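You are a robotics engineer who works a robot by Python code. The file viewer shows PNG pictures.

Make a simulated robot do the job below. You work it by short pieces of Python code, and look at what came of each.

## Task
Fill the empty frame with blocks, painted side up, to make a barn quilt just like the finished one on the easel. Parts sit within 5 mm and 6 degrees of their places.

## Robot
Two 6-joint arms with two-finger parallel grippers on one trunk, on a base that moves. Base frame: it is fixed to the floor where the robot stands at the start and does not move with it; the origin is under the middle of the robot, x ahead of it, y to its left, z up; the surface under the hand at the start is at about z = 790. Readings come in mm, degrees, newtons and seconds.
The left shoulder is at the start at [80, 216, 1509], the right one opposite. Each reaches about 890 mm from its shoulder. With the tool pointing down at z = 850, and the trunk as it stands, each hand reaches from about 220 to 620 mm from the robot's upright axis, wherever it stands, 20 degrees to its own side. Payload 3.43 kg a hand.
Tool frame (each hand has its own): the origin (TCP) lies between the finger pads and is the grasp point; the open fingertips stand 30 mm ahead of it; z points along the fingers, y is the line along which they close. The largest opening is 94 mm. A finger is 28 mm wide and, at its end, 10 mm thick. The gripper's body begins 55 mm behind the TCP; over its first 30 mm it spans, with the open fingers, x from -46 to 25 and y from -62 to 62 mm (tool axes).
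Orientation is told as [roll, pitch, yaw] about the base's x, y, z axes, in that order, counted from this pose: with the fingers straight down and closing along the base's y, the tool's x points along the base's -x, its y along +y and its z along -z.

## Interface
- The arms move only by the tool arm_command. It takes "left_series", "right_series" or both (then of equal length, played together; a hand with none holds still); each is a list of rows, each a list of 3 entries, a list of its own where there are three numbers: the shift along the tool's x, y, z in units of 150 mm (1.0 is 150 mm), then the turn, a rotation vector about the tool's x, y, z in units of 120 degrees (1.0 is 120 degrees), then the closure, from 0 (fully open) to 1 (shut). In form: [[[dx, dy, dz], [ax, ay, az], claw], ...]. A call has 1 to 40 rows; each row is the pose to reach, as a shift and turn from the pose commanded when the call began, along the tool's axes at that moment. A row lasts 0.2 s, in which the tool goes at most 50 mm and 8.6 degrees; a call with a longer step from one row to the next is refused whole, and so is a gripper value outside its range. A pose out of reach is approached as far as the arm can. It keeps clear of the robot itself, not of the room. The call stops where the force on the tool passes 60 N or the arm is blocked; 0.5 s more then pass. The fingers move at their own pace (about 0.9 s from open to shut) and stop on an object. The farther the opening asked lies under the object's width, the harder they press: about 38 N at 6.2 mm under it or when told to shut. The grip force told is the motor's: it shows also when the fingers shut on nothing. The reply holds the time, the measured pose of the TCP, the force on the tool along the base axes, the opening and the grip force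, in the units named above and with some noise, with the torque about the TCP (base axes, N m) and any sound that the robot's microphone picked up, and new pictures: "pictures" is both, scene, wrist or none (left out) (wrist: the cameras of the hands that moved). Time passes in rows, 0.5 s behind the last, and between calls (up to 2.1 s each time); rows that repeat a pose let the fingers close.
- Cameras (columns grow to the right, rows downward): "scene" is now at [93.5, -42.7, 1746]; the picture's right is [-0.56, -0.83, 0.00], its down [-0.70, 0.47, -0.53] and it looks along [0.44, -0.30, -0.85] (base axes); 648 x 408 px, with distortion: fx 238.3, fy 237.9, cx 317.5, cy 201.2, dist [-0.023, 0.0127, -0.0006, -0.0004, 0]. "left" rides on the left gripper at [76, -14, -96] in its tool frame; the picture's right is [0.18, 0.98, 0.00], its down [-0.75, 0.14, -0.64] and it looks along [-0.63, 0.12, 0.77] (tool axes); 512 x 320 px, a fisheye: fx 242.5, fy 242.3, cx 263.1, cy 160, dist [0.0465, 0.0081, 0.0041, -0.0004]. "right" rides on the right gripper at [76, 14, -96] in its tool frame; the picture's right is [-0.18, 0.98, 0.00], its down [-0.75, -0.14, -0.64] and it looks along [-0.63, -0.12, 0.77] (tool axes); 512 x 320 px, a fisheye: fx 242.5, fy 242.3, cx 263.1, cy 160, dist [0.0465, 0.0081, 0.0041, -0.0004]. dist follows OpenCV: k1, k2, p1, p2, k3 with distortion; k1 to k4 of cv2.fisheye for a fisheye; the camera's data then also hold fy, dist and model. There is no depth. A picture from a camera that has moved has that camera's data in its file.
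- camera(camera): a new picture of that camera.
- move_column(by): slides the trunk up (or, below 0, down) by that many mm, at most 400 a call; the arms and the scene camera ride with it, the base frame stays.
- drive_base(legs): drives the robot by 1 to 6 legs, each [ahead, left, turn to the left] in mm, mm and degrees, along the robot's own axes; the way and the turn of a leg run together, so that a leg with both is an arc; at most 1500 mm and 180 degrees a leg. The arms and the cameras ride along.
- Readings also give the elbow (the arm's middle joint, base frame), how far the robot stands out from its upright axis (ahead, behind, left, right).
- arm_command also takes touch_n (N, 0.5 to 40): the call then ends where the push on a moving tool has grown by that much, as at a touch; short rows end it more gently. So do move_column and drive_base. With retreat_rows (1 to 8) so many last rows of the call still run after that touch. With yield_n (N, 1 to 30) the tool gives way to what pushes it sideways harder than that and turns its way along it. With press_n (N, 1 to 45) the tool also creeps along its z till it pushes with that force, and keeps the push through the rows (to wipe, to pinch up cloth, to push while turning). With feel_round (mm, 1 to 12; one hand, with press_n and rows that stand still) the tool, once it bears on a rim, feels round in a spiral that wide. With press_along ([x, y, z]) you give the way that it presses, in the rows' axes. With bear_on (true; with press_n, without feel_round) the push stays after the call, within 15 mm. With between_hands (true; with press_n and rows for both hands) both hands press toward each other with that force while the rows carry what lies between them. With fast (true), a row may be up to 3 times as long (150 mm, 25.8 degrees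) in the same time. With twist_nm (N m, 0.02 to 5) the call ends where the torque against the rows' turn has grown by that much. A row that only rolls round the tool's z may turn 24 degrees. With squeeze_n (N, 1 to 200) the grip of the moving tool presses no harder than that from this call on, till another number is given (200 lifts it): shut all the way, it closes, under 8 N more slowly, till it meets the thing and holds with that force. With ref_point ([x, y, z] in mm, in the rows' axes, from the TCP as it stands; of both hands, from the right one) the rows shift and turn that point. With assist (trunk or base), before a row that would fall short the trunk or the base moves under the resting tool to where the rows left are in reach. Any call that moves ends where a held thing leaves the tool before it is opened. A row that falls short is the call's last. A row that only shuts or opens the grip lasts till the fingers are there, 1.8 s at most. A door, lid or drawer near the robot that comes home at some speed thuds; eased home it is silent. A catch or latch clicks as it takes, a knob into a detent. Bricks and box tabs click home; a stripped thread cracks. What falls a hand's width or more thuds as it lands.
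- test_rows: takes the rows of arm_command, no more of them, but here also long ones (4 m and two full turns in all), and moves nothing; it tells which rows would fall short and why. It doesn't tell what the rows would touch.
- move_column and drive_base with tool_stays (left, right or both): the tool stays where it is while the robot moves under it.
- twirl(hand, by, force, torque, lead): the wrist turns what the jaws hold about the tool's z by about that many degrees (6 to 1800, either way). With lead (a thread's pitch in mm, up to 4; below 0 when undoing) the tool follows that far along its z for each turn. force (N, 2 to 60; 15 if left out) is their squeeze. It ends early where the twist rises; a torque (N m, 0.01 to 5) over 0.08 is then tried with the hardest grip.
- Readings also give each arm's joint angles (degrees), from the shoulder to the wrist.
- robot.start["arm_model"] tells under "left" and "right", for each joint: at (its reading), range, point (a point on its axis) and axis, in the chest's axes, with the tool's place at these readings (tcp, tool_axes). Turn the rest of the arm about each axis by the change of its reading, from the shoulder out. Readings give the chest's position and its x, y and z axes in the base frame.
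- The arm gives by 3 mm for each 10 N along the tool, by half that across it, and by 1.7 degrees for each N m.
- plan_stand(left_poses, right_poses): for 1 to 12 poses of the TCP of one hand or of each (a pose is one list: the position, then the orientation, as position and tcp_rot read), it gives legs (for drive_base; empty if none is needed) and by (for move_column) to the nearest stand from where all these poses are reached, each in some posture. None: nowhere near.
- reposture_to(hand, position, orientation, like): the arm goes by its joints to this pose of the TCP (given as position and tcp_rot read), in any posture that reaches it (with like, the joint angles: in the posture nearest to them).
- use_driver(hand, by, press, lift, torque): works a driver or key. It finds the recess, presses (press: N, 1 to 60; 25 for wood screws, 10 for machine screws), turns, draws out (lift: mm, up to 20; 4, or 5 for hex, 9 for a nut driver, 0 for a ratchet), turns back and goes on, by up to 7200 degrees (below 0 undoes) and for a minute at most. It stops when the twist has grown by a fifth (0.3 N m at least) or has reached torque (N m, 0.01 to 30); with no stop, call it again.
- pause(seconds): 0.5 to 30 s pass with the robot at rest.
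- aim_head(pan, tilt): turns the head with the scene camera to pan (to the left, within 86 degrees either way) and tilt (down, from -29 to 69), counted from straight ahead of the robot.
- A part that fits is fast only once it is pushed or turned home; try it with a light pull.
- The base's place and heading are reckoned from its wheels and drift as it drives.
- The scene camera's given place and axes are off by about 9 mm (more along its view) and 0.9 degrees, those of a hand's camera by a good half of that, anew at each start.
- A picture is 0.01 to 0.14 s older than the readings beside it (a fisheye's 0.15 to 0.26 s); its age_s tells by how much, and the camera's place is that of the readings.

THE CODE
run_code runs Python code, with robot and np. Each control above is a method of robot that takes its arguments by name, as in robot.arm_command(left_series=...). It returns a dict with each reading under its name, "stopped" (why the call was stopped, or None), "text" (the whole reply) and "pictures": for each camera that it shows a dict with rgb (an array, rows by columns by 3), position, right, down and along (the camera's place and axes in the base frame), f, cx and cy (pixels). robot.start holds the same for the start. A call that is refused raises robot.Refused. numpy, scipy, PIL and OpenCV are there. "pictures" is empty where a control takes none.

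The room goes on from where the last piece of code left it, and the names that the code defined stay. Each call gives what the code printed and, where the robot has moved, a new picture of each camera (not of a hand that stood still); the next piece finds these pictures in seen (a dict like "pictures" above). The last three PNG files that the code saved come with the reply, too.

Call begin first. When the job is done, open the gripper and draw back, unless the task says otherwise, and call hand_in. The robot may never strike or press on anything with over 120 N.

Request:
begin()

```text
The code runs in /workdir/runs/start0.
clock: 0.0
left_position: [528.3, -54.0, 1108.3]
left_tcp_rot: [-0.1, 0.1, 0.0]
left_force: [-0.4, -0.3, 0.3]
left_torque: [0.0, -0.02, 0.01]
left_opening: 93.9
left_gripper_force: 0.1
left_joint angles: [-31.1, 31.2, 0.0, 83.1, 0.0, -114.2, 31.1]
left_elbow: [269.0, 101.4, 1218.0]
right_position: [241.9, -703.4, 1009.7]
right_tcp_rot: [-0.1, 0.0, 0.0]
right_force: [0.1, -0.2, 0.4]
right_torque: [-0.01, 0.02, -0.01]
right_opening: 94.1
right_gripper_force: 0.1
right_joint angles: [71.6, 26.4, 0.0, 72.7, 0.0, -99.1, -71.6]
right_elbow: [139.9, -400.9, 1198.7]
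trunk travel left (down, up): [-840.0, 0.0]
robot x, y, heading: [-2.0, -0.6, 0.0]
stands out: [582.0, 332.0, 311.0, 765.0]
chest position: [-0.3, -0.1, 1509.0]
chest axes: [[1.0, 0.0, -0.0002], [0.0, 1.0, 0.0002], [0.0002, -0.0002, 1.0]]
head pan, tilt: [-33.9, 57.7]
at 0 s; pictures: scene, right, left
```

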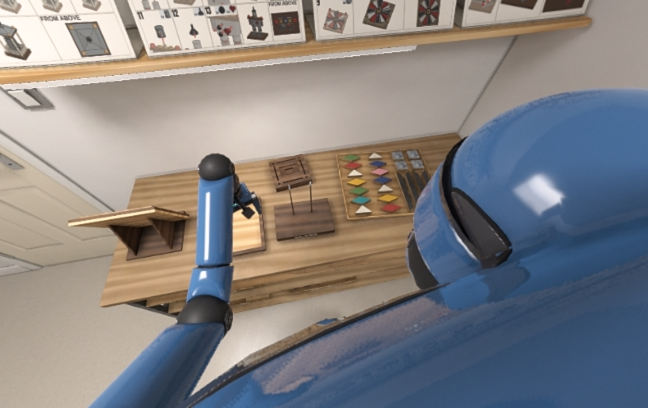

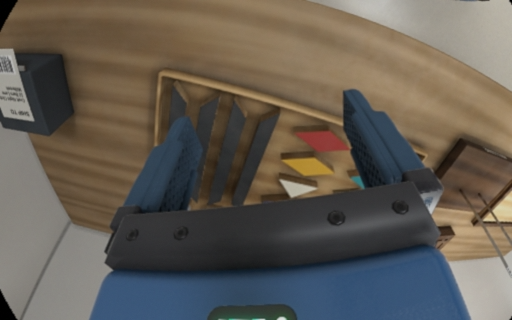

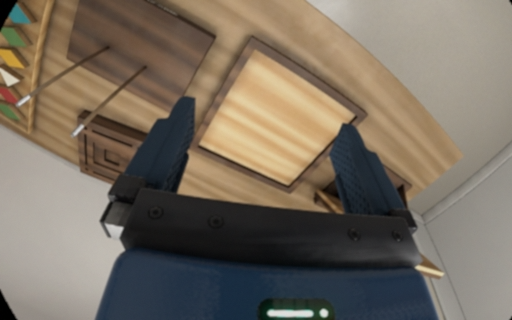

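```python
import cv2, os, json
from PIL import Image
print(robot.start.keys())
for k,v in robot.start.items():
    if k not in ('pictures','text'): print(k, v)
for n,p in robot.start['pictures'].items():
    print(n, {k:v for k,v in p.items() if k!='rgb'})
def save(img, name, s=1, crop=None, interp=cv2.INTER_CUBIC):
    if crop is not None:
        x0,y0,x1,y1=crop; img=img[y0:y1,x0:x1]
    img=cv2.resize(np.ascontiguousarray(img),None,fx=s,fy=s,interpolation=interp)
    Image.fromarray(img).save(name)
P=robot.start['pictures']
save(P['scene']['rgb'],'a.png',4,(50,120,470,330))
print(os.getcwd())
```

```text
dict_keys(['stopped', 'text', 'clock', 'left_position', 'left_tcp_rot', 'left_force', 'left_torque', 'left_opening', 'left_gripper_force', 'left_joint angles', 'left_elbow', 'right_position', 'right_tcp_rot', 'right_force', 'right_torque', 'right_opening', 'right_gripper_force', 'right_joint angles', 'right_elbow', 'trunk travel left (down, up)', 'robot x, y, heading', 'stands out', 'chest position', 'chest axes', 'head pan, tilt', 'pictures', 'arm_model'])
stopped None
clock 0.0
left_position [528.3, -54.0, 1108.3]
left_tcp_rot [-0.1, 0.1, 0.0]
left_force [-0.4, -0.3, 0.3]
left_torque [0.0, -0.02, 0.01]
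left_opening 93.9
left_gripper_force 0.1
left_joint angles [-31.1, 31.2, 0.0, 83.1, 0.0, -114.2, 31.1]
left_elbow [269.0, 101.4, 1218.0]
right_position [241.9, -703.4, 1009.7]
right_tcp_rot [-0.1, 0.0, 0.0]
right_force [0.1, -0.2, 0.4]
right_torque [-0.01, 0.02, -0.01]
right_opening 94.1
right_gripper_force 0.1
right_joint angles [71.6, 26.4, 0.0, 72.7, 0.0, -99.1, -71.6]
right_elbow [139.9, -400.9, 1198.7]
trunk travel left (down, up) [-840.0, 0.0]
robot x, y, heading [-2.0, -0.6, 0.0]
stands out [582.0, 332.0, 311.0, 765.0]
chest position [-0.3, -0.1, 1509.0]
chest axes [[1.0, 0.0, -0.0002], [0.0, 1.0, 0.0002], [0.0002, -0.0002, 1.0]]
head pan, tilt [-33.9, 57.7]
arm_model {'left': {'at': [-31.07, 31.15, 0.0, 83.09, 0.0, -114.24, 31.07], 'range': [[-107.0, 107.0], [-66.0, 124.0], [0.0, 0.0], [2.0, 147.0], [-164.0, 164.0], [-115.0, 115.0], [-172.0, 172.0]], 'point': [[79.7, 215.9, 102.1], [79.7, 215.9, 0.2], [127.9, 186.8, -92.8], [267.5, 102.7, -290.8], [359.9, 47.1, -282.8], [528.5, -54.5, -194.0], [528.5, -54.5, -264.0]], 'axis': [[-0.0002, 0.0002, 1.0], [-0.516, -0.8566, 0.0], [0.0, 0.0, 0.0], [-0.516, -0.8566, 0.0], [-0.7809, 0.4704, -0.4109], [-0.516, -0.8566, 0.0], [-0.0002, 0.0002, 1.0]], 'slides': [False, False, False, False, False, False, False], 'tcp': [528.6, -54.5, -399.0], 'tool_axes': [[-1.0, 0.0, -0.0002], [0.0, 1.0, -0.0002], [0.0002, -0.0002, -1.0]]}, 'right': {'at': [71.61, 26.39, 0.0, 72.71, -0.01, -99.1, -71.64], 'range': [[-107.0, 107.0], [-66.0, 124.0], [0.0, 0.0], [2.0, 147.0], [-164.0, 164.0], [-115.0, 115.0], [-172.0, 172.0]], 'point': [[79.7, -215.4, 102.1], [79.7, -215.4, 0.3], [95.0, -261.2, -97.1], [141.0, -399.7, -307.9], [174.5, -500.5, -328.4], [241.8, -702.8, -294.2], [241.8, -702.9, -364.2]], 'axis': [[0.0002, -0.0002, -1.0], [-0.949,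 -0.3154, -0.0001], [0.0, 0.0, 0.0], [-0.949, -0.3154, -0.0001], [0.3114, -0.937, 0.1583], [-0.949, -0.3154, 0.0], [0.0001, -0.0001, -1.0]], 'slides': [False, False, False, False, False, False, False], 'tcp': [241.8, -702.9, -499.2], 'tool_axes': [[-1.0, -0.0004, -0.0001], [-0.0004, 1.0, -0.0001], [0.0001, -0.0001, -1.0]]}}
scene {'position': array([  93.5,  -42.7, 1746. ]), 'right': array([-0.5575, -0.8302,  0.    ]), 'down': array([-0.7015,  0.4712, -0.5347]), 'along': array([ 0.4439, -0.2981, -0.8451]), 'f': 238.3, 'cx': 317.5, 'cy': 201.2, 'fy': 237.9, 'dist': array([-0.023 ,  0.0127, -0.0006, -0.0004,  0.    ]), 'model': 'radial', 'age_s': 0.096}
right {'position': array([ 167.2, -687. , 1104.9]), 'right': array([ 1.830e-01,  9.831e-01, -1.000e-04]), 'down': array([ 0.7545, -0.1404,  0.6411]), 'along': array([ 0.6303, -0.1174, -0.7674]), 'f': 242.5, 'cx': 263.1, 'cy': 160.0, 'fy': 242.3, 'dist': array([ 0.0465,  0.0081,  0.0041, -0.0004]), 'model': 'fisheye', 'age_s': 0.215}
left {'position': array([ 452.8,  -69.3, 1206.1]), 'right': array([-1.842e-01,  9.829e-01, -1.000e-04]), 'down': array([0.7534, 0.1413, 0.6422]), 'along': array([ 0.6313,  0.1182, -0.7665]), 'f': 242.5, 'cx': 263.1, 'cy': 160.0, 'fy': 242.3, 'dist': array([ 0.0465,  0.0081,  0.0041, -0.0004]), 'model': 'fisheye', 'age_s': 0.215}
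/workdir/runs/start0
at 0 s; pictures: a.png
```

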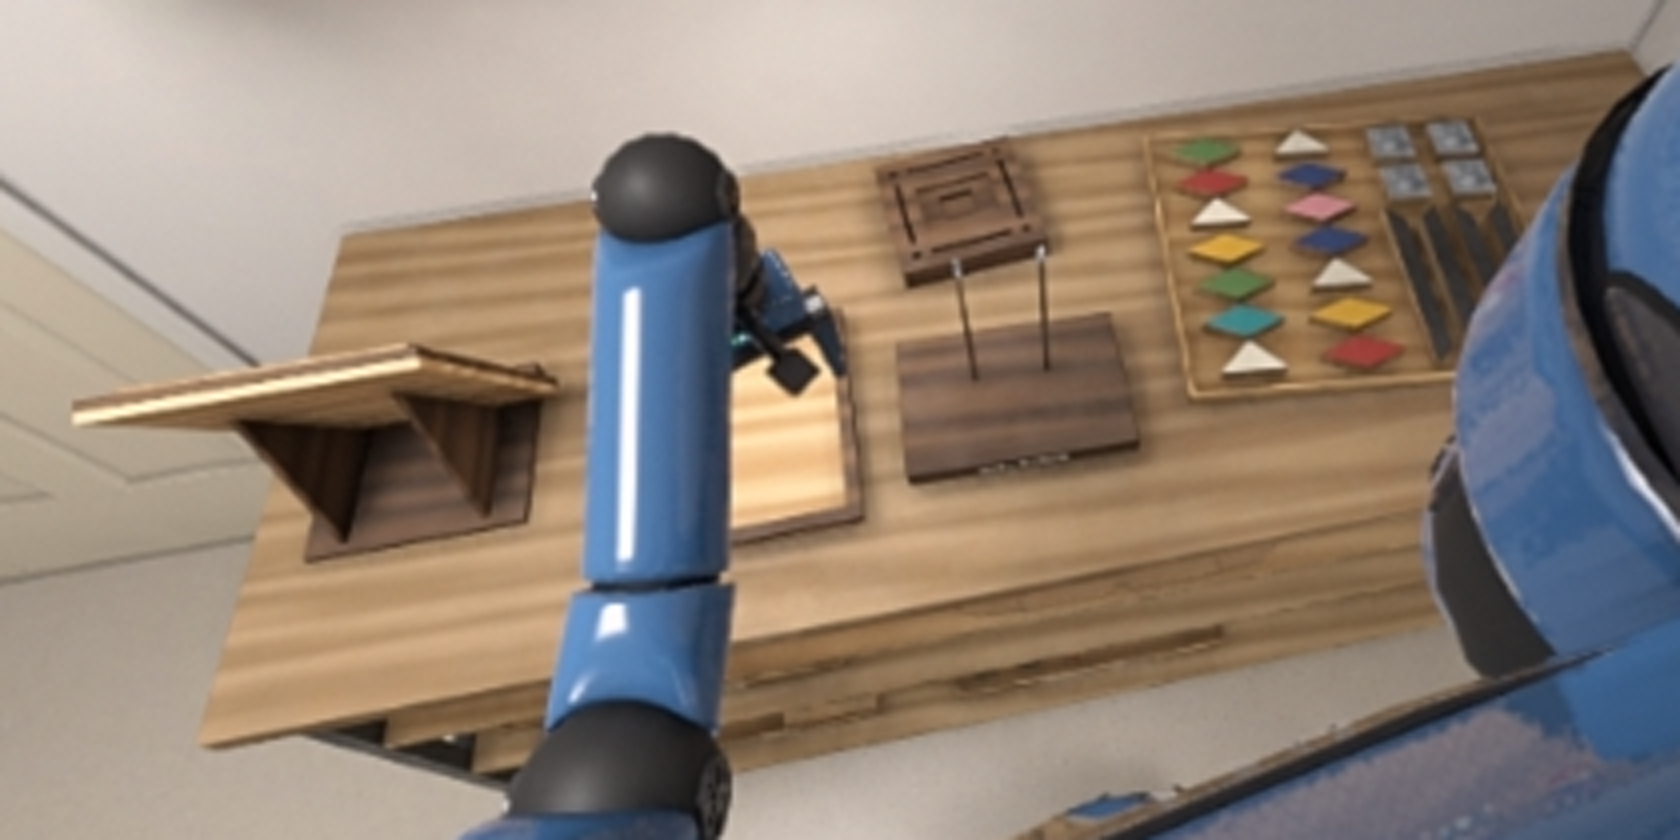

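```python
from scipy.spatial.transform import Rotation as Rot
def camR(p): return np.stack([p['right'],p['down'],p['along']],1)
def proj(p,X):
    X=np.asarray(X,float); sh=X.shape[:-1]; X=X.reshape(-1,3)
    c=(X-p['position'])@camR(p)
    d=p['dist']
    if p['model']=='fisheye':
        r=np.hypot(c[:,0],c[:,1]); th=np.arctan2(r,c[:,2])
        td=th*(1+d[0]*th**2+d[1]*th**4+d[2]*th**6+d[3]*th**8)
        s=td/np.maximum(r,1e-9)
        u=p['f']*c[:,0]*s+p['cx']; v=p['fy']*c[:,1]*s+p['cy']
        bad=th>1.5
    else:
        z=np.maximum(c[:,2],1e-6); x=c[:,0]/z; y=c[:,1]/z; r2=x*x+y*y
        k=1+d[0]*r2+d[1]*r2**2+d[4]*r2**3
        xd=x*k+2*d[2]*x*y+d[3]*(r2+2*x*x); yd=y*k+d[2]*(r2+2*y*y)+2*d[3]*x*y
        u=p['f']*xd+p['cx']; v=p['fy']*yd+p['cy']; bad=(c[:,2]<=0)|(r2>4)
    u=np.where(bad,-1e4,u); v=np.where(bad,-1e4,v)
    return np.stack([u,v],-1).reshape(sh+(2,))
def ray(p,uv):
    uv=np.asarray(uv,float).reshape(-1,2)
    if p['model']=='fisheye':
        x=(uv[:,0]-p['cx'])/p['f']; y=(uv[:,1]-p['cy'])/p['fy']; td=np.hypot(x,y); th=td.copy(); d=p['dist']
        for _ in range(20):
            f=th*(1+d[0]*th**2+d[1]*th**4+d[2]*th**6+d[3]*th**8)-td
            th-=f/(1+3*d[0]*th**2+5*d[1]*th**4+7*d[2]*th**6+9*d[3]*th**8)
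        s=np.sin(th)/np.maximum(td,1e-9); c=np.stack([x*s,y*s,np.cos(th)],1)
    else:
        K=np.array([[p['f'],0,p['cx']],[0,p['fy'],p['cy']],[0,0,1]])
        n=cv2.undistortPoints(uv.reshape(-1,1,2),K,np.array(p['dist'])).reshape(-1,2)
        c=np.c_[n,np.ones(len(n))]; c/=np.linalg.norm(c,axis=1)[:,None]
    return c@camR(p).T
def onz(p,uv,z):
    d=ray(p,uv); t=(z-p['position'][2])/d[:,2]
    return p['position']+d*t[:,None]
def ortho(p,O,ex,ey,w,h,s):
    # image whose centre is O, right = ex, down = ey; w,h in mm; s px/mm
    W,H=int(w*s),int(h*s)
    a=(np.arange(W)-W/2+.5)/s; b=(np.arange(H)-H/2+.5)/s
    A,B=np.meshgrid(a,b)
    X=np.array(O,float)+A[...,None]*np.array(ex,float)+B[...,None]*np.array(ey,float)
    uv=proj(p,X).astype(np.float32)
    return cv2.remap(p['rgb'],uv[...,0],uv[...,1],cv2.INTER_CUBIC)
S=P['scene']
def c4(x,y): return (50+(x+.5)/4-.5,120+(y+.5)/4-.5)
for n,q in dict(tbl_nl=(203,745),tbl_fl=(343,235),tbl_fr=(1625,52),tbl_near=(1400,500),fr1=(862,520),fr2=(843,315),tray1=(1192,398),tray2=(1147,138),tray3=(1478,120),easel1=(305,560),easel2=(528,522),easel3=(540,402),st1=(910,483),st2=(1138,447)).items():
    print(n,onz(S,c4(*q),790).round())
im=ortho(S,[500,-300,790],[0,-1,0],[-1,0,0],1600,1400,0.8)
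Image.fromarray(im).save('a.png')
```

```text
tbl_nl [[662. 553. 790.]]
tbl_fl [[1227.  314.  790.]]
tbl_fr [[  539. -1319.   790.]]
tbl_near [[ 218. -548.  790.]]
fr1 [[518. -62. 790.]]
fr2 [[ 761. -162.  790.]]
tray1 [[ 440. -440.  790.]]
tray2 [[ 790. -634.  790.]]
tray3 [[  563. -1035.   790.]]
easel1 [[799. 439. 790.]]
easel2 [[712. 233. 790.]]
easel3 [[847. 178. 790.]]
st1 [[ 527. -124.  790.]]
st2 [[ 424. -353.  790.]]
at 0 s; pictures: a.png
```

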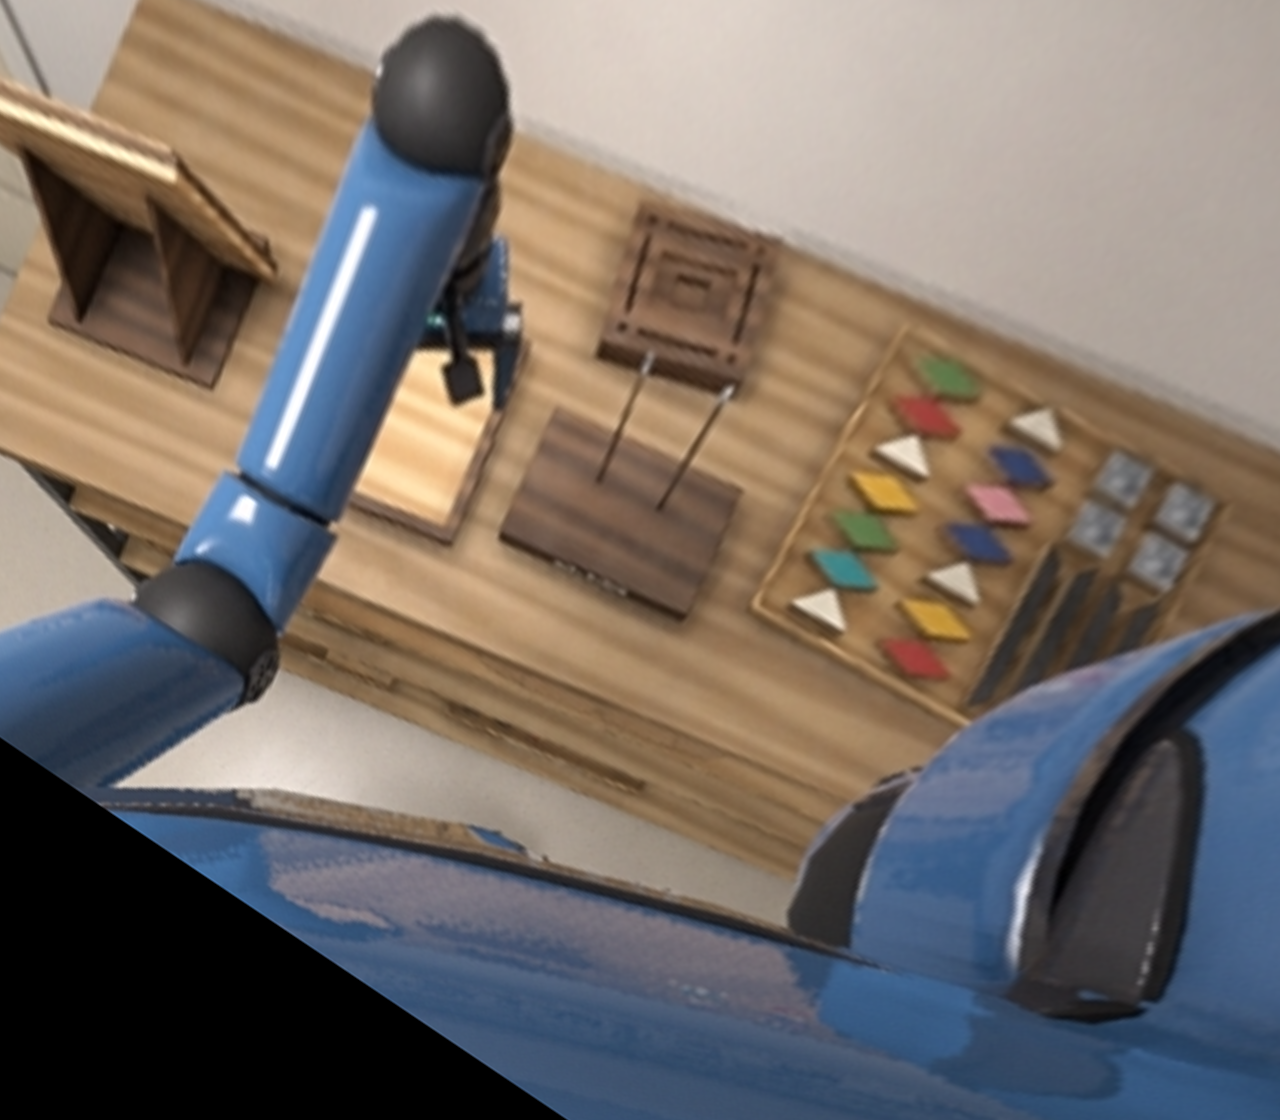

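```python
views={}
for i,(pan,tilt) in enumerate([(-22,15),(25,40),(70,45)]):
    r=robot.aim_head(pan=pan,tilt=tilt)
    views[i]=r['pictures']['scene']
    save(views[i]['rgb'],f'v{i}.png',2)
print(r['text'])
```

```text
clock: 4.6
left_position: [528.3, -54.1, 1108.3]
left_tcp_rot: [-0.1, 0.1, 0.0]
left_force: [-0.1, 0.4, -0.3]
left_torque: [0.02, 0.0, -0.01]
left_opening: 93.9
left_gripper_force: 0.0
left_joint angles: [-31.1, 31.2, 0.0, 83.1, 0.0, -114.2, 31.1]
left_elbow: [269.0, 101.4, 1218.0]
right_position: [241.8, -703.4, 1009.6]
right_tcp_rot: [-0.1, 0.0, 0.0]
right_force: [1.6, -0.2, -0.4]
right_torque: [-0.01, -0.02, 0.01]
right_opening: 94.1
right_gripper_force: 0.0
right_joint angles: [71.6, 26.4, 0.0, 72.7, 0.0, -99.1, -71.6]
right_elbow: [139.9, -400.9, 1198.7]
trunk travel left (down, up): [-840.0, 0.0]
robot x, y, heading: [-2.0, -0.6, 0.0]
stands out: [582.0, 332.0, 311.0, 765.0]
chest position: [-0.3, -0.1, 1509.0]
chest axes: [[1.0, 0.0, -0.0002], [0.0, 1.0, 0.0002], [0.0002, -0.0002, 1.0]]
head pan, tilt: [70.0, 45.1]
at 5 s; pictures: scene, v0.png, v1.png, v2.png
```

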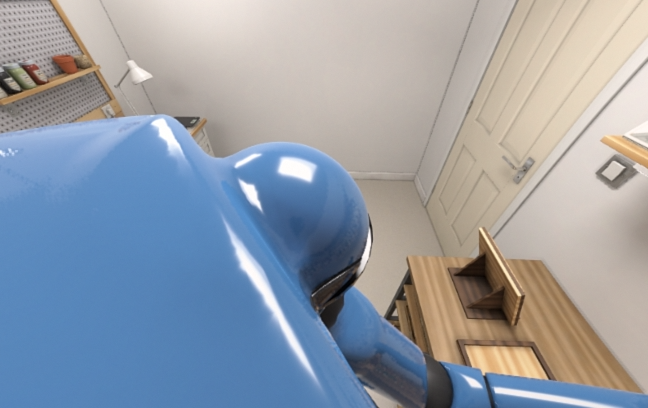

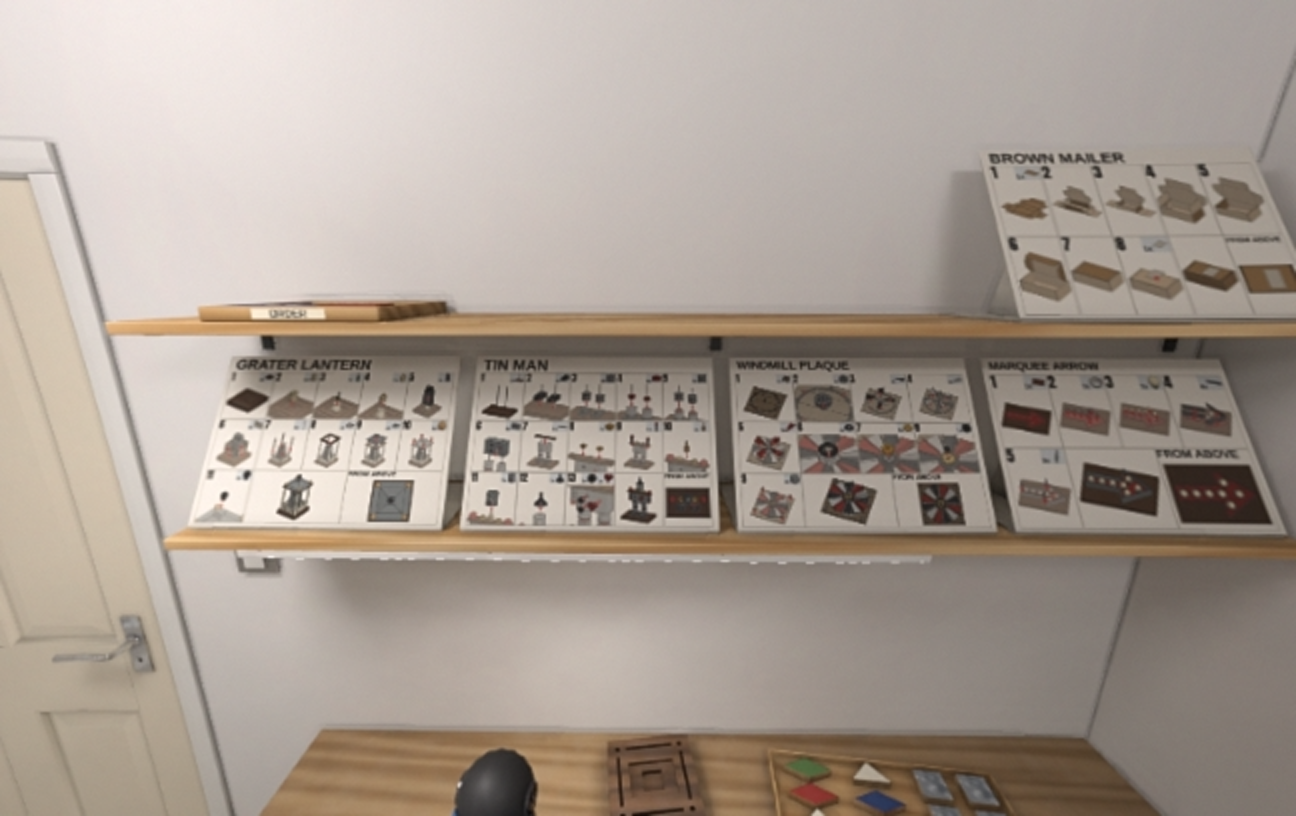

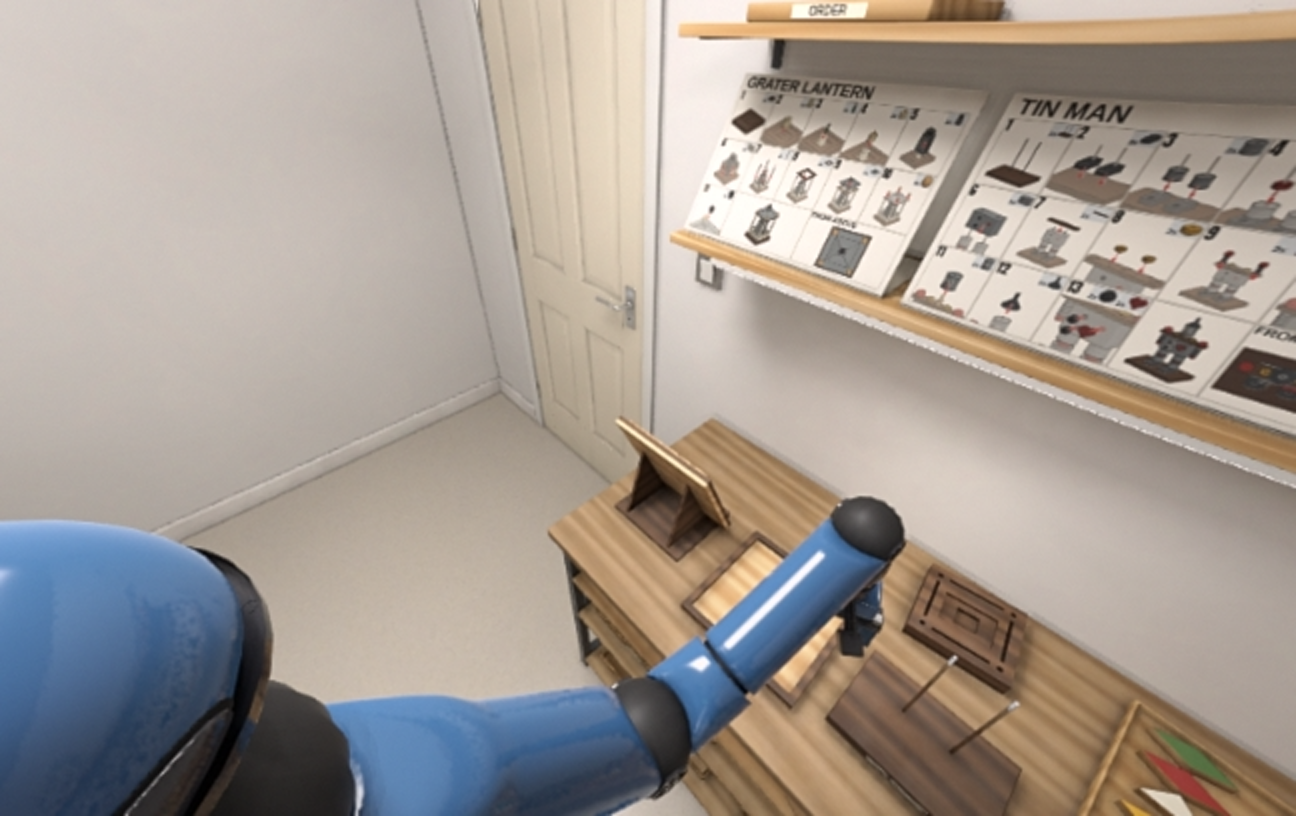

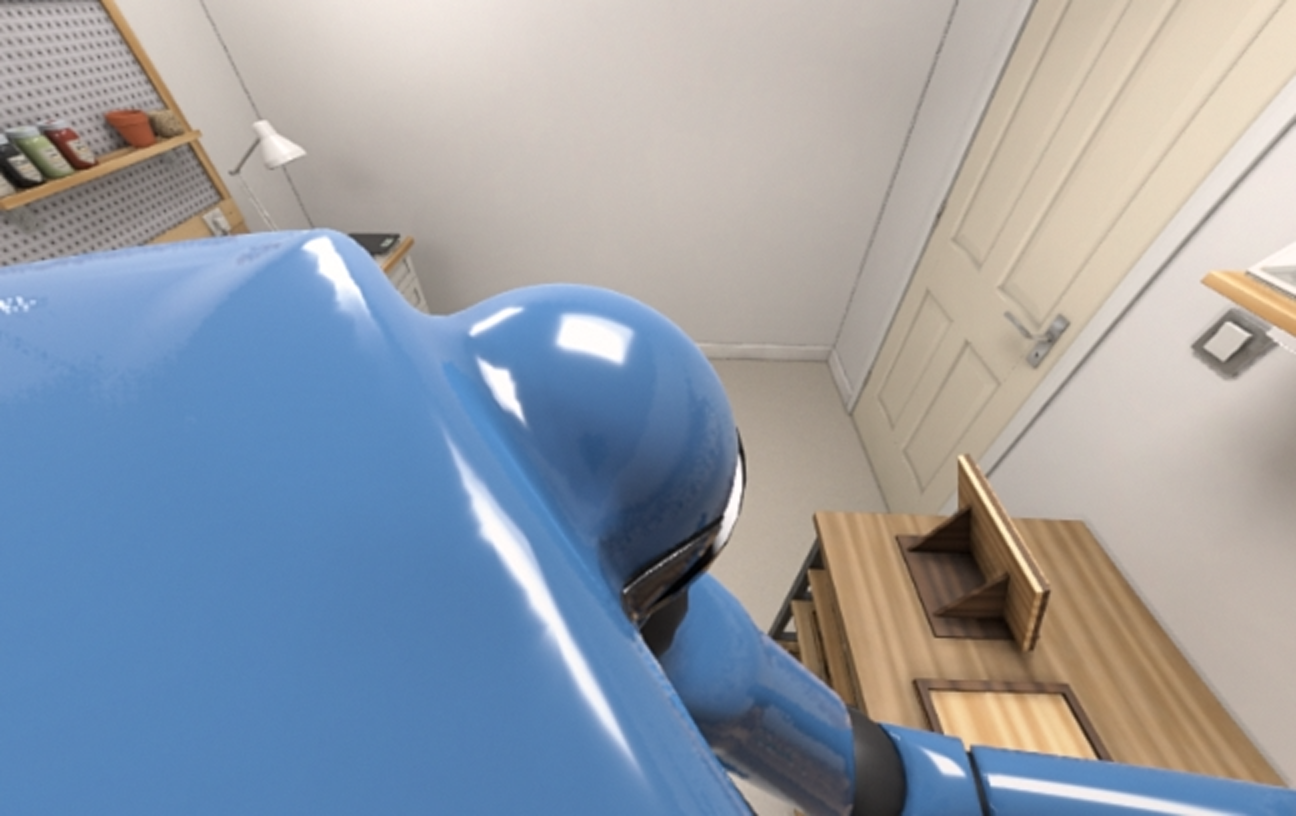

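```python
import time
TH=np.radians(-22.0)
eu=np.array([np.cos(TH),np.sin(TH),0]); ev=np.array([-np.sin(TH),np.cos(TH),0]); ez=np.array([0,0,1.])
RT=np.stack([eu,ev,ez],1)
def toT(X): return np.asarray(X)@RT
def toB(X): return np.asarray(X,float)@RT.T
def onplane(p,uv,n,d):
    r=ray(p,uv); t=(d-p['position']@n)/(r@n); return p['position']+r*t[:,None]
def h2(x,y,s=2): return ((x+.5)/s-.5,(y+.5)/s-.5)
for i in views: print(toT(views[i]['position']).round())
v=views[0]
print('table far', toT(onz(v,[h2(322,730),h2(1087,739)],790)).round())
print('bracket at wall', toT(onplane(v,[h2(715,348),h2(258,572)],eu,1030)).round())
for u in (780,830,880):
    print(u,'shelf front', toT(onplane(v,[h2(165,548),h2(715,556),h2(715,564),h2(107,333)],eu,u)).round())
v=views[2]
for u in (780,830,880):
    print(u,'shelf end', toT(onplane(v,[h2(1202,280)],eu,u)).round())
print('tbl',toT(onz(v,[h2(815,513),h2(1085,521),h2(915,680),h2(1068,684),h2(897,536),h2(935,637),h2(1030,652)],790)).round())
print('easel top near',toT(onplane(v,[h2(1046,590),h2(1030,650)],ev,455)).round())
v=views[1]
print('tbl',toT(onz(v,[h2(548,528),h2(713,418),h2(682,604),h2(757,532),h2(791,707)],790)).round())
print('easel top near',toT(onplane(v,[h2(712,484),h2(728,527)],ev,455)).round())
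AM=robot.start['arm_model']
def fk(hand,q):
    m=AM[hand]; R=np.eye(3); t=np.zeros(3); pts=[]
    for i in range(7):
        p=np.array(m['point'][i]); a=np.array(m['axis'][i]); pts.append(R@p+t)
        if np.linalg.norm(a)<.5: continue
        Ri=Rot.from_rotvec(a/np.linalg.norm(a)*np.radians(q[i]-m['at'][i])).as_matrix()
        t=t+R@(p-Ri@p); R=R@Ri
    return R@np.array(m['tcp'])+t, R@np.array(m['tool_axes']).T, np.array(pts)
print(fk('left',AM['left']['at']))
```

```text
[ 134.   11. 1817.]
[  93.   80. 1772.]
[  25.  101. 1764.]
table far [[ 1001.   744.   790.]
 [  979. -1025.   790.]]
bracket at wall [[1030. -140. 1684.]
 [1030.  831. 1195.]]
780 shelf front [[ 780.  736. 1411.]
 [ 780. -112. 1399.]
 [ 780. -113. 1385.]
 [ 780.  728. 1742.]]
830 shelf front [[ 830.  792. 1380.]
 [ 830. -122. 1366.]
 [ 830. -122. 1351.]
 [ 830.  784. 1736.]]
880 shelf front [[ 880.  849. 1348.]
 [ 880. -131. 1334.]
 [ 880. -132. 1318.]
 [ 880.  839. 1730.]]
780 shelf end [[ 780.  704. 1424.]]
830 shelf end [[ 830.  744. 1402.]]
880 shelf end [[ 880.  784. 1379.]]
tbl [[ 426.  720.  790.]
 [1054.  718.  790.]
 [ 530.  369.  790.]
 [ 807.  372.  790.]
 [ 600.  665.  790.]
 [ 598.  447.  790.]
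 [ 768.  425.  790.]]
easel top near [[692. 455. 993.]
 [831. 455. 711.]]
tbl [[ 409.  732.  790.]
 [1015.  717.  790.]
 [ 506.  377.  790.]
 [ 772.  376.  790.]
 [ 506.  106.  790.]]
easel top near [[666. 455. 986.]
 [772. 455. 729.]]
(array([ 528.6,  -54.5, -399. ]), array([[-1.e+00,  0.e+00,  2.e-04],
       [ 0.e+00,  1.e+00, -2.e-04],
       [-2.e-04, -2.e-04, -1.e+00]]), array([[ 7.970e+01,  2.159e+02,  1.021e+02],
       [ 7.970e+01,  2.159e+02,  2.000e-01],
       [ 1.279e+02,  1.868e+02, -9.280e+01],
       [ 2.675e+02,  1.027e+02, -2.908e+02],
       [ 3.599e+02,  4.710e+01, -2.828e+02],
       [ 5.285e+02, -5.450e+01, -1.940e+02],
       [ 5.285e+02, -5.450e+01, -2.640e+02]]))
at 5 s; pictures: none, as the robot has not moved
```

```python
R0=np.diag([-1.,1,-1])
def rpy2R(a): return Rot.from_euler('xyz',a,degrees=True).as_matrix()@R0
def R2rpy(R): return Rot.from_matrix(R@R0.T).as_euler('xyz',degrees=True)
last=r
def upd(r):
    global last
    last=r; return r
def pose(h): return np.array(last[h+'_position'],float), rpy2R(last[h+'_tcp_rot'])
def brief(h=None):
    for k in ([h] if h else ['left','right']):
        p,R=pose(k)
        print(k,'T',toT(p).round(1),'rpyT',R2rpy(RT.T@R).round(1),'open',last[k+'_opening'],'gf',last[k+'_gripper_force'],'F',last[k+'_force'],'q',last[k+'_joint angles'])
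    b=last['robot x, y, heading']
    print('base T',toT([b[0],b[1],0])[:2].round(1),b[2],'chest z',last['chest position'][2],'stopped',last['stopped'],'out',last['stands out'])
r=upd(robot.drive_base(legs=[[0,0,-22],[0,200,0]]))
brief()
r=upd(robot.aim_head(pan=0,tilt=45))
views[3]=r['pictures']['scene']; save(views[3]['rgb'],'a.png',2)
```

```text
left T [ 528.4  140.6 1108.9] rpyT [ 0.   0.  -0.5] open 93.9 gf 0.2 F [-0.3, 0.6, 0.3] q [-31.1, 31.1, 0.0, 83.1, 0.0, -114.3, 31.1]
right T [ 237.5 -505.9 1010.3] rpyT [-0.1  0.  -0.5] open 94.1 gf 0.1 F [0.4, 0.1, 0.4] q [71.6, 26.4, 0.0, 72.7, 0.0, -99.1, -71.6]
base T [  1.5 198.3] -22.4 chest z 1508.8 stopped None out [582.0, 377.0, 371.0, 763.0]
at 10 s; pictures: scene, right, left, a.png
```

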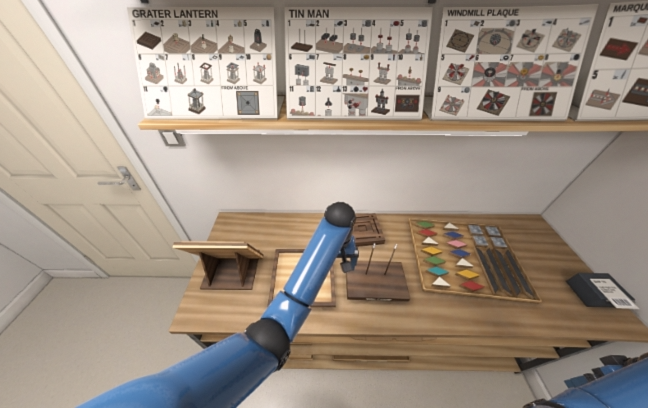

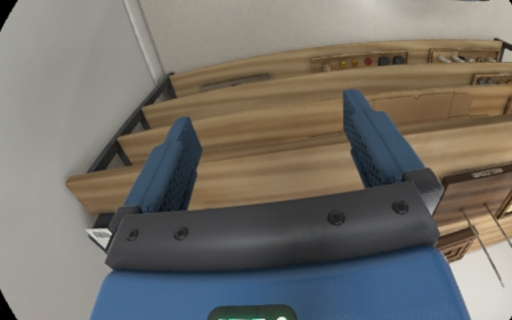

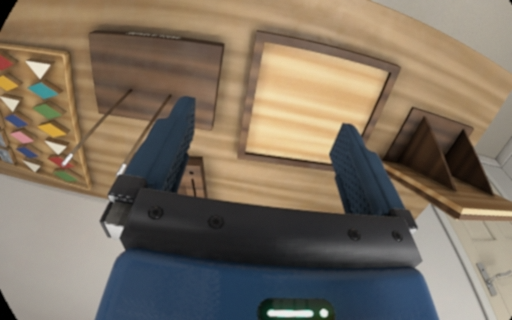

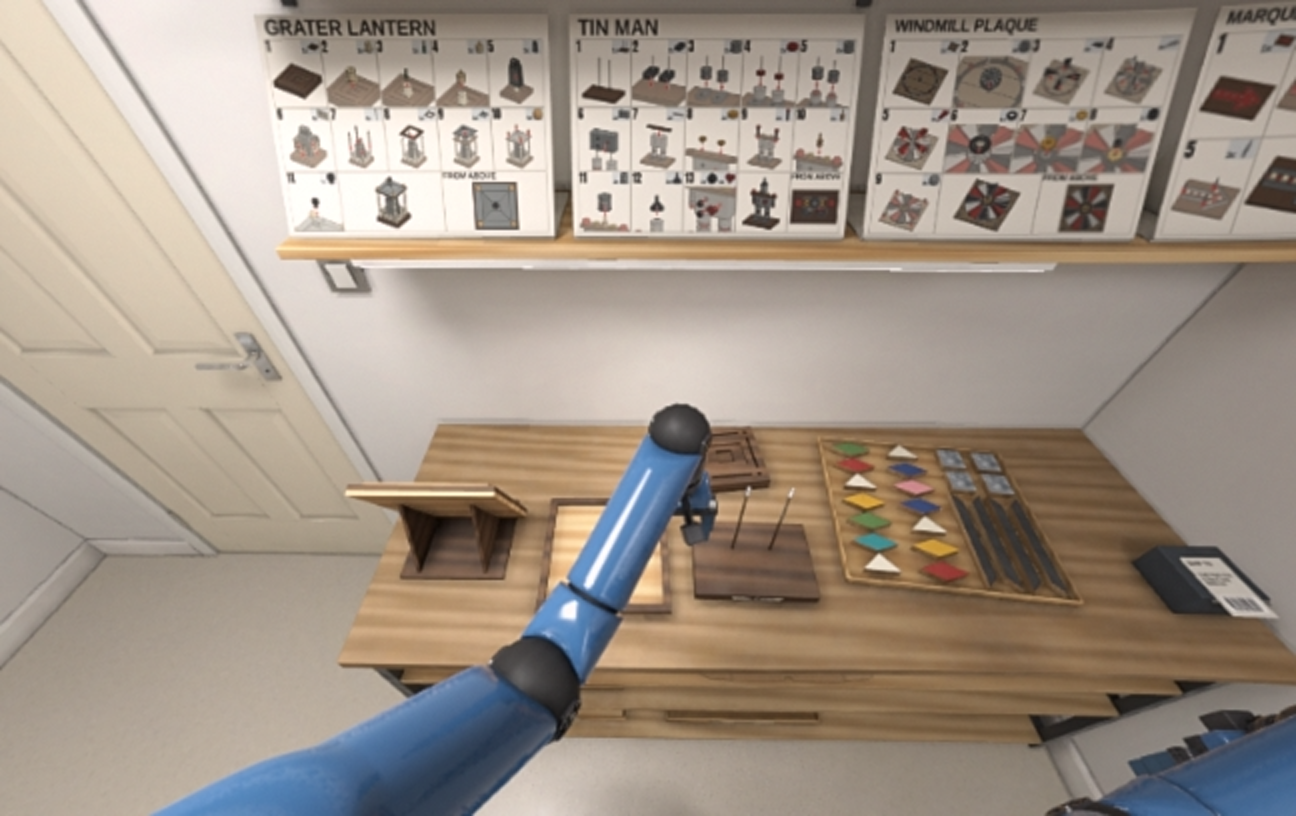

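```python
def tri(obs):
    A=np.zeros((3,3)); b=np.zeros(3); L=[]
    for p,uv in obs:
        d=ray(p,uv)[0]; M=np.eye(3)-np.outer(d,d); A+=M; b+=M@p['position']; L.append((M,p['position']))
    X=np.linalg.solve(A,b)
    return X,[round(float(np.linalg.norm(M@(X-c))),1) for M,c in L]
Lc=seen['left']; Lc0=P['left']
def show(n,obs):
    X,e=tri(obs); print(n,toT(X).round(),e)
show('easel top right',[(views[3],h2(492,486)),(S,c4(410,347)),(Lc,(462,217))])
show('easel top left',[(views[3],h2(347,486)),(S,c4(73,403)),(views[1],h2(618,418))])
show('easel bottom right',[(views[3],h2(526,514)),(S,c4(557,385)),(Lc,(384,165))])
show('rod L',[(views[3],h2(749,487)),(Lc0,(75,135)),(Lc,(119,174))])
show('rod R',[(views[3],h2(792,489)),(Lc0,(18,104)),(Lc,(63,165))])
show('shelf corner',[(views[3],h2(279,258)),(views[0],h2(165,549)),(views[1],h2(671,241))])
show('frame nl',[(Lc0,(367,117)),(Lc,(400,66))])
show('frame nr',[(Lc0,(251,36)),(Lc,(256,30))])
save(Lc['rgb'],'a.png',3)
Image.fromarray(ortho(views[3],toB([720,-480,800]),-ev,-eu,620,520,2)).save('b.png')
```

```text
easel top right [ 637.  462. 1040.] [7.0, 8.6, 6.5]
easel top left [ 593.  678. 1091.] [6.9, 6.6, 13.2]
easel bottom right [709. 439. 837.] [9.0, 3.9, 11.0]
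rod L [ 649.  -10. 1022.] [13.7, 10.0, 3.7]
rod R [ 653.  -97. 1016.] [14.5, 9.2, 5.9]
shelf corner [ 752.  699. 1428.] [6.5, 4.5, 10.5]
frame nl [489. 270. 983.] [0.5, 0.5]
frame nr [500. 124. 922.] [0.8, 0.8]
at 10 s; pictures: a.png, b.png
```

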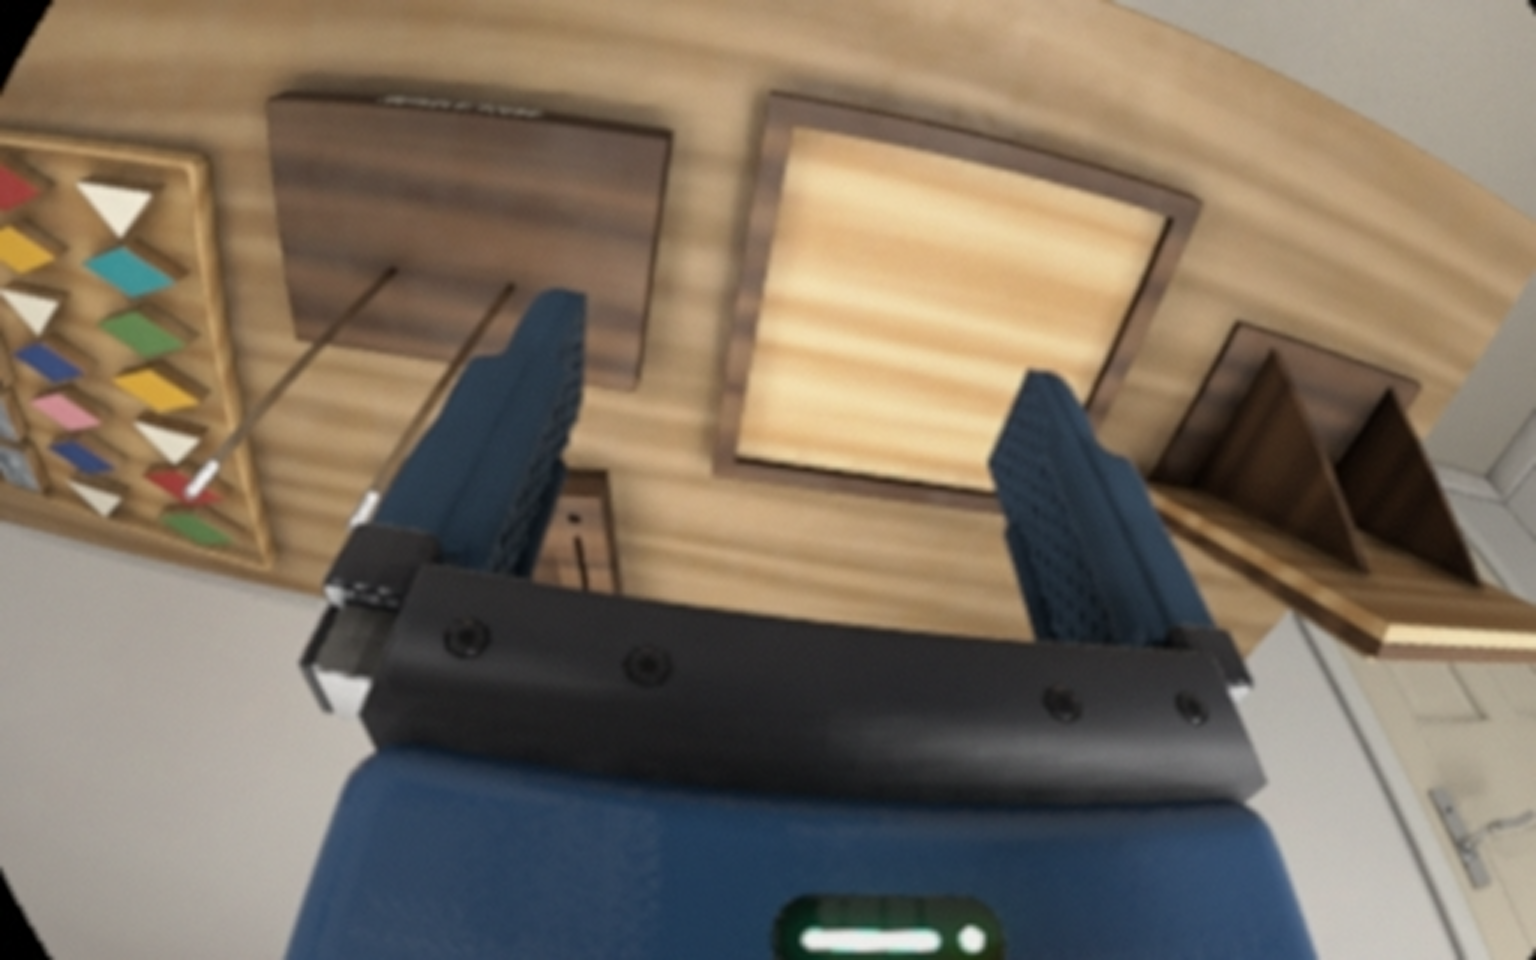

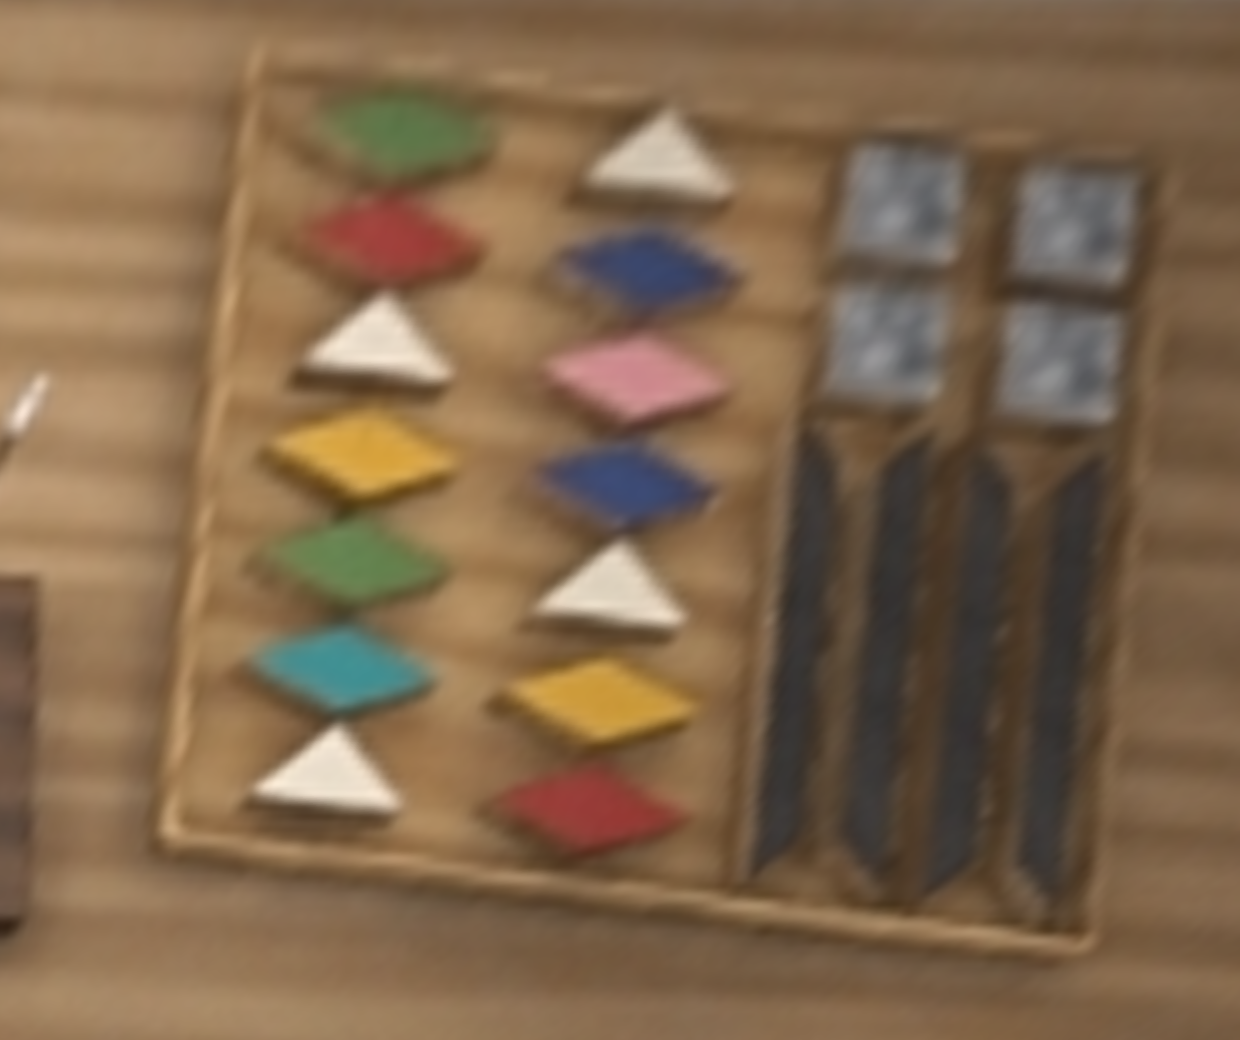

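```python
CL={'left':0.0,'right':0.0}
def RofT(rpy): return RT@rpy2R(rpy)
def mkrows(p0,Rs,way,cl0,step=40,astep=7.5):
    # way: list of (p,R,claw) in base frame; rows relative to p0,Rs
    rows=[]; pa,Ra=p0,Rs
    for (pb,Rb,cl) in way:
        rv=Rot.from_matrix(Ra.T@Rb).as_rotvec(); ang=np.degrees(np.linalg.norm(rv))
        n=max(1,int(np.ceil(max(np.linalg.norm(pb-pa)/step,ang/astep))))
        for i in range(1,n+1):
            f=i/n; p=pa+(pb-pa)*f; R=Ra@Rot.from_rotvec(rv*f).as_matrix()
            rows.append([(Rs.T@(p-p0)/150).tolist(),(np.degrees(Rot.from_matrix(Rs.T@R).as_rotvec())/120).tolist(),float(cl)])
        pa,Ra=pb,Rb
    return rows
def send(h,rows,**kw):
    r=upd(robot.arm_command(**{h+'_series':rows},**kw)); CL[h]=rows[-1][2]
    if r['stopped']: print('STOPPED',r['stopped'])
    return r
def goto(h,pT,rpy=None,cl=None,step=40,astep=7.5,test=False,**kw):
    p0,Rs=pose(h); Rb=Rs if rpy is None else (RofT(rpy) if np.ndim(rpy)==1 else rpy)
    rows=mkrows(p0,Rs,[(toB(pT),Rb,CL[h] if cl is None else cl)],CL[h],step,astep)
    if test: return robot.test_rows(**{h+'_series':rows})
    return send(h,rows,**kw)
def ik(h,pT,R,base=None,chestz=None,seed=None):
    from scipy.optimize import least_squares
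    if base is None:
        b=last['robot x, y, heading']; c=np.array([b[0],b[1],0.]); hd=b[2]
    else: c=toB([base[0],base[1],0]); hd=base[2]+np.degrees(TH)
    c[2]=last['chest position'][2] if chestz is None else chestz
    Rc=Rot.from_euler('z',hd,degrees=True).as_matrix()
    if np.ndim(R)==1: R=RofT(R)
    pt=Rc.T@(toB(pT)-c); Rt=Rc.T@R
    idx=[0,1,3,4,5,6]; rg=np.array(AM[h]['range'])[idx]
    q0=np.array(last[h+'_joint angles'] if seed is None else seed,float)[idx]
    def full(x): q=np.zeros(7); q[idx]=x; return q
    def f(x):
        p,Rr,_=fk(h,full(x)); return np.r_[p-pt,200*Rot.from_matrix(Rr@Rt.T).as_rotvec()]
    s=least_squares(f,np.clip(q0,rg[:,0]+.1,rg[:,1]-.1),bounds=(rg[:,0],rg[:,1]))
    q=full(s.x); pts=fk(h,q)[2]@Rc.T+c
    return q.round(1),round(float(np.linalg.norm(s.fun)),1),toT(pts[[3,5]]).round()
print(ik('right',[237,-506,1010],[0,0,90]))
print(goto('right',[237,-506,1010],[0,0,-90],test=True)['text'])
print(goto('right',[237,-506,1010],[0,0,90],test=True)['text'])
```

```text
(array([  71.7,   26.2,    0. ,   73.1,   -0. ,  -99.3, -162.1]), 0.0, array([[ 139., -202., 1200.],
       [ 237., -506., 1215.]]))
every row is in reach
every row is in reach
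at 10 s; pictures: scene
```

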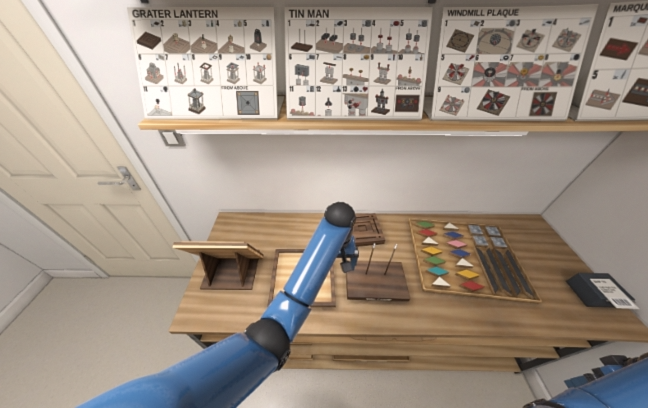

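```python
goto('right',[300,-400,1010],[0,0,80]); brief('right')
Rc=robot.camera(camera='right')['pictures']['right']
save(Rc['rgb'],'a.png',2.5)
Image.fromarray(ortho(Rc,toB([100,100,150]),-ev,-eu,1200,1200,.8)).save('b.png')
```

```text
right T [ 300.  -401.6 1009.3] rpyT [ 0.   0.1 80.1] open 94.1 gf 0.0 F [0.3, 0.1, -0.2] q [59.6, 14.1, 0.0, 91.4, -0.1, -105.4, -140.1]
base T [  1.5 198. ] -22.4 chest z 1509.0 stopped None out [582.0, 377.0, 372.0, 696.0]
at 12 s; pictures: scene, right, a.png, b.png
```

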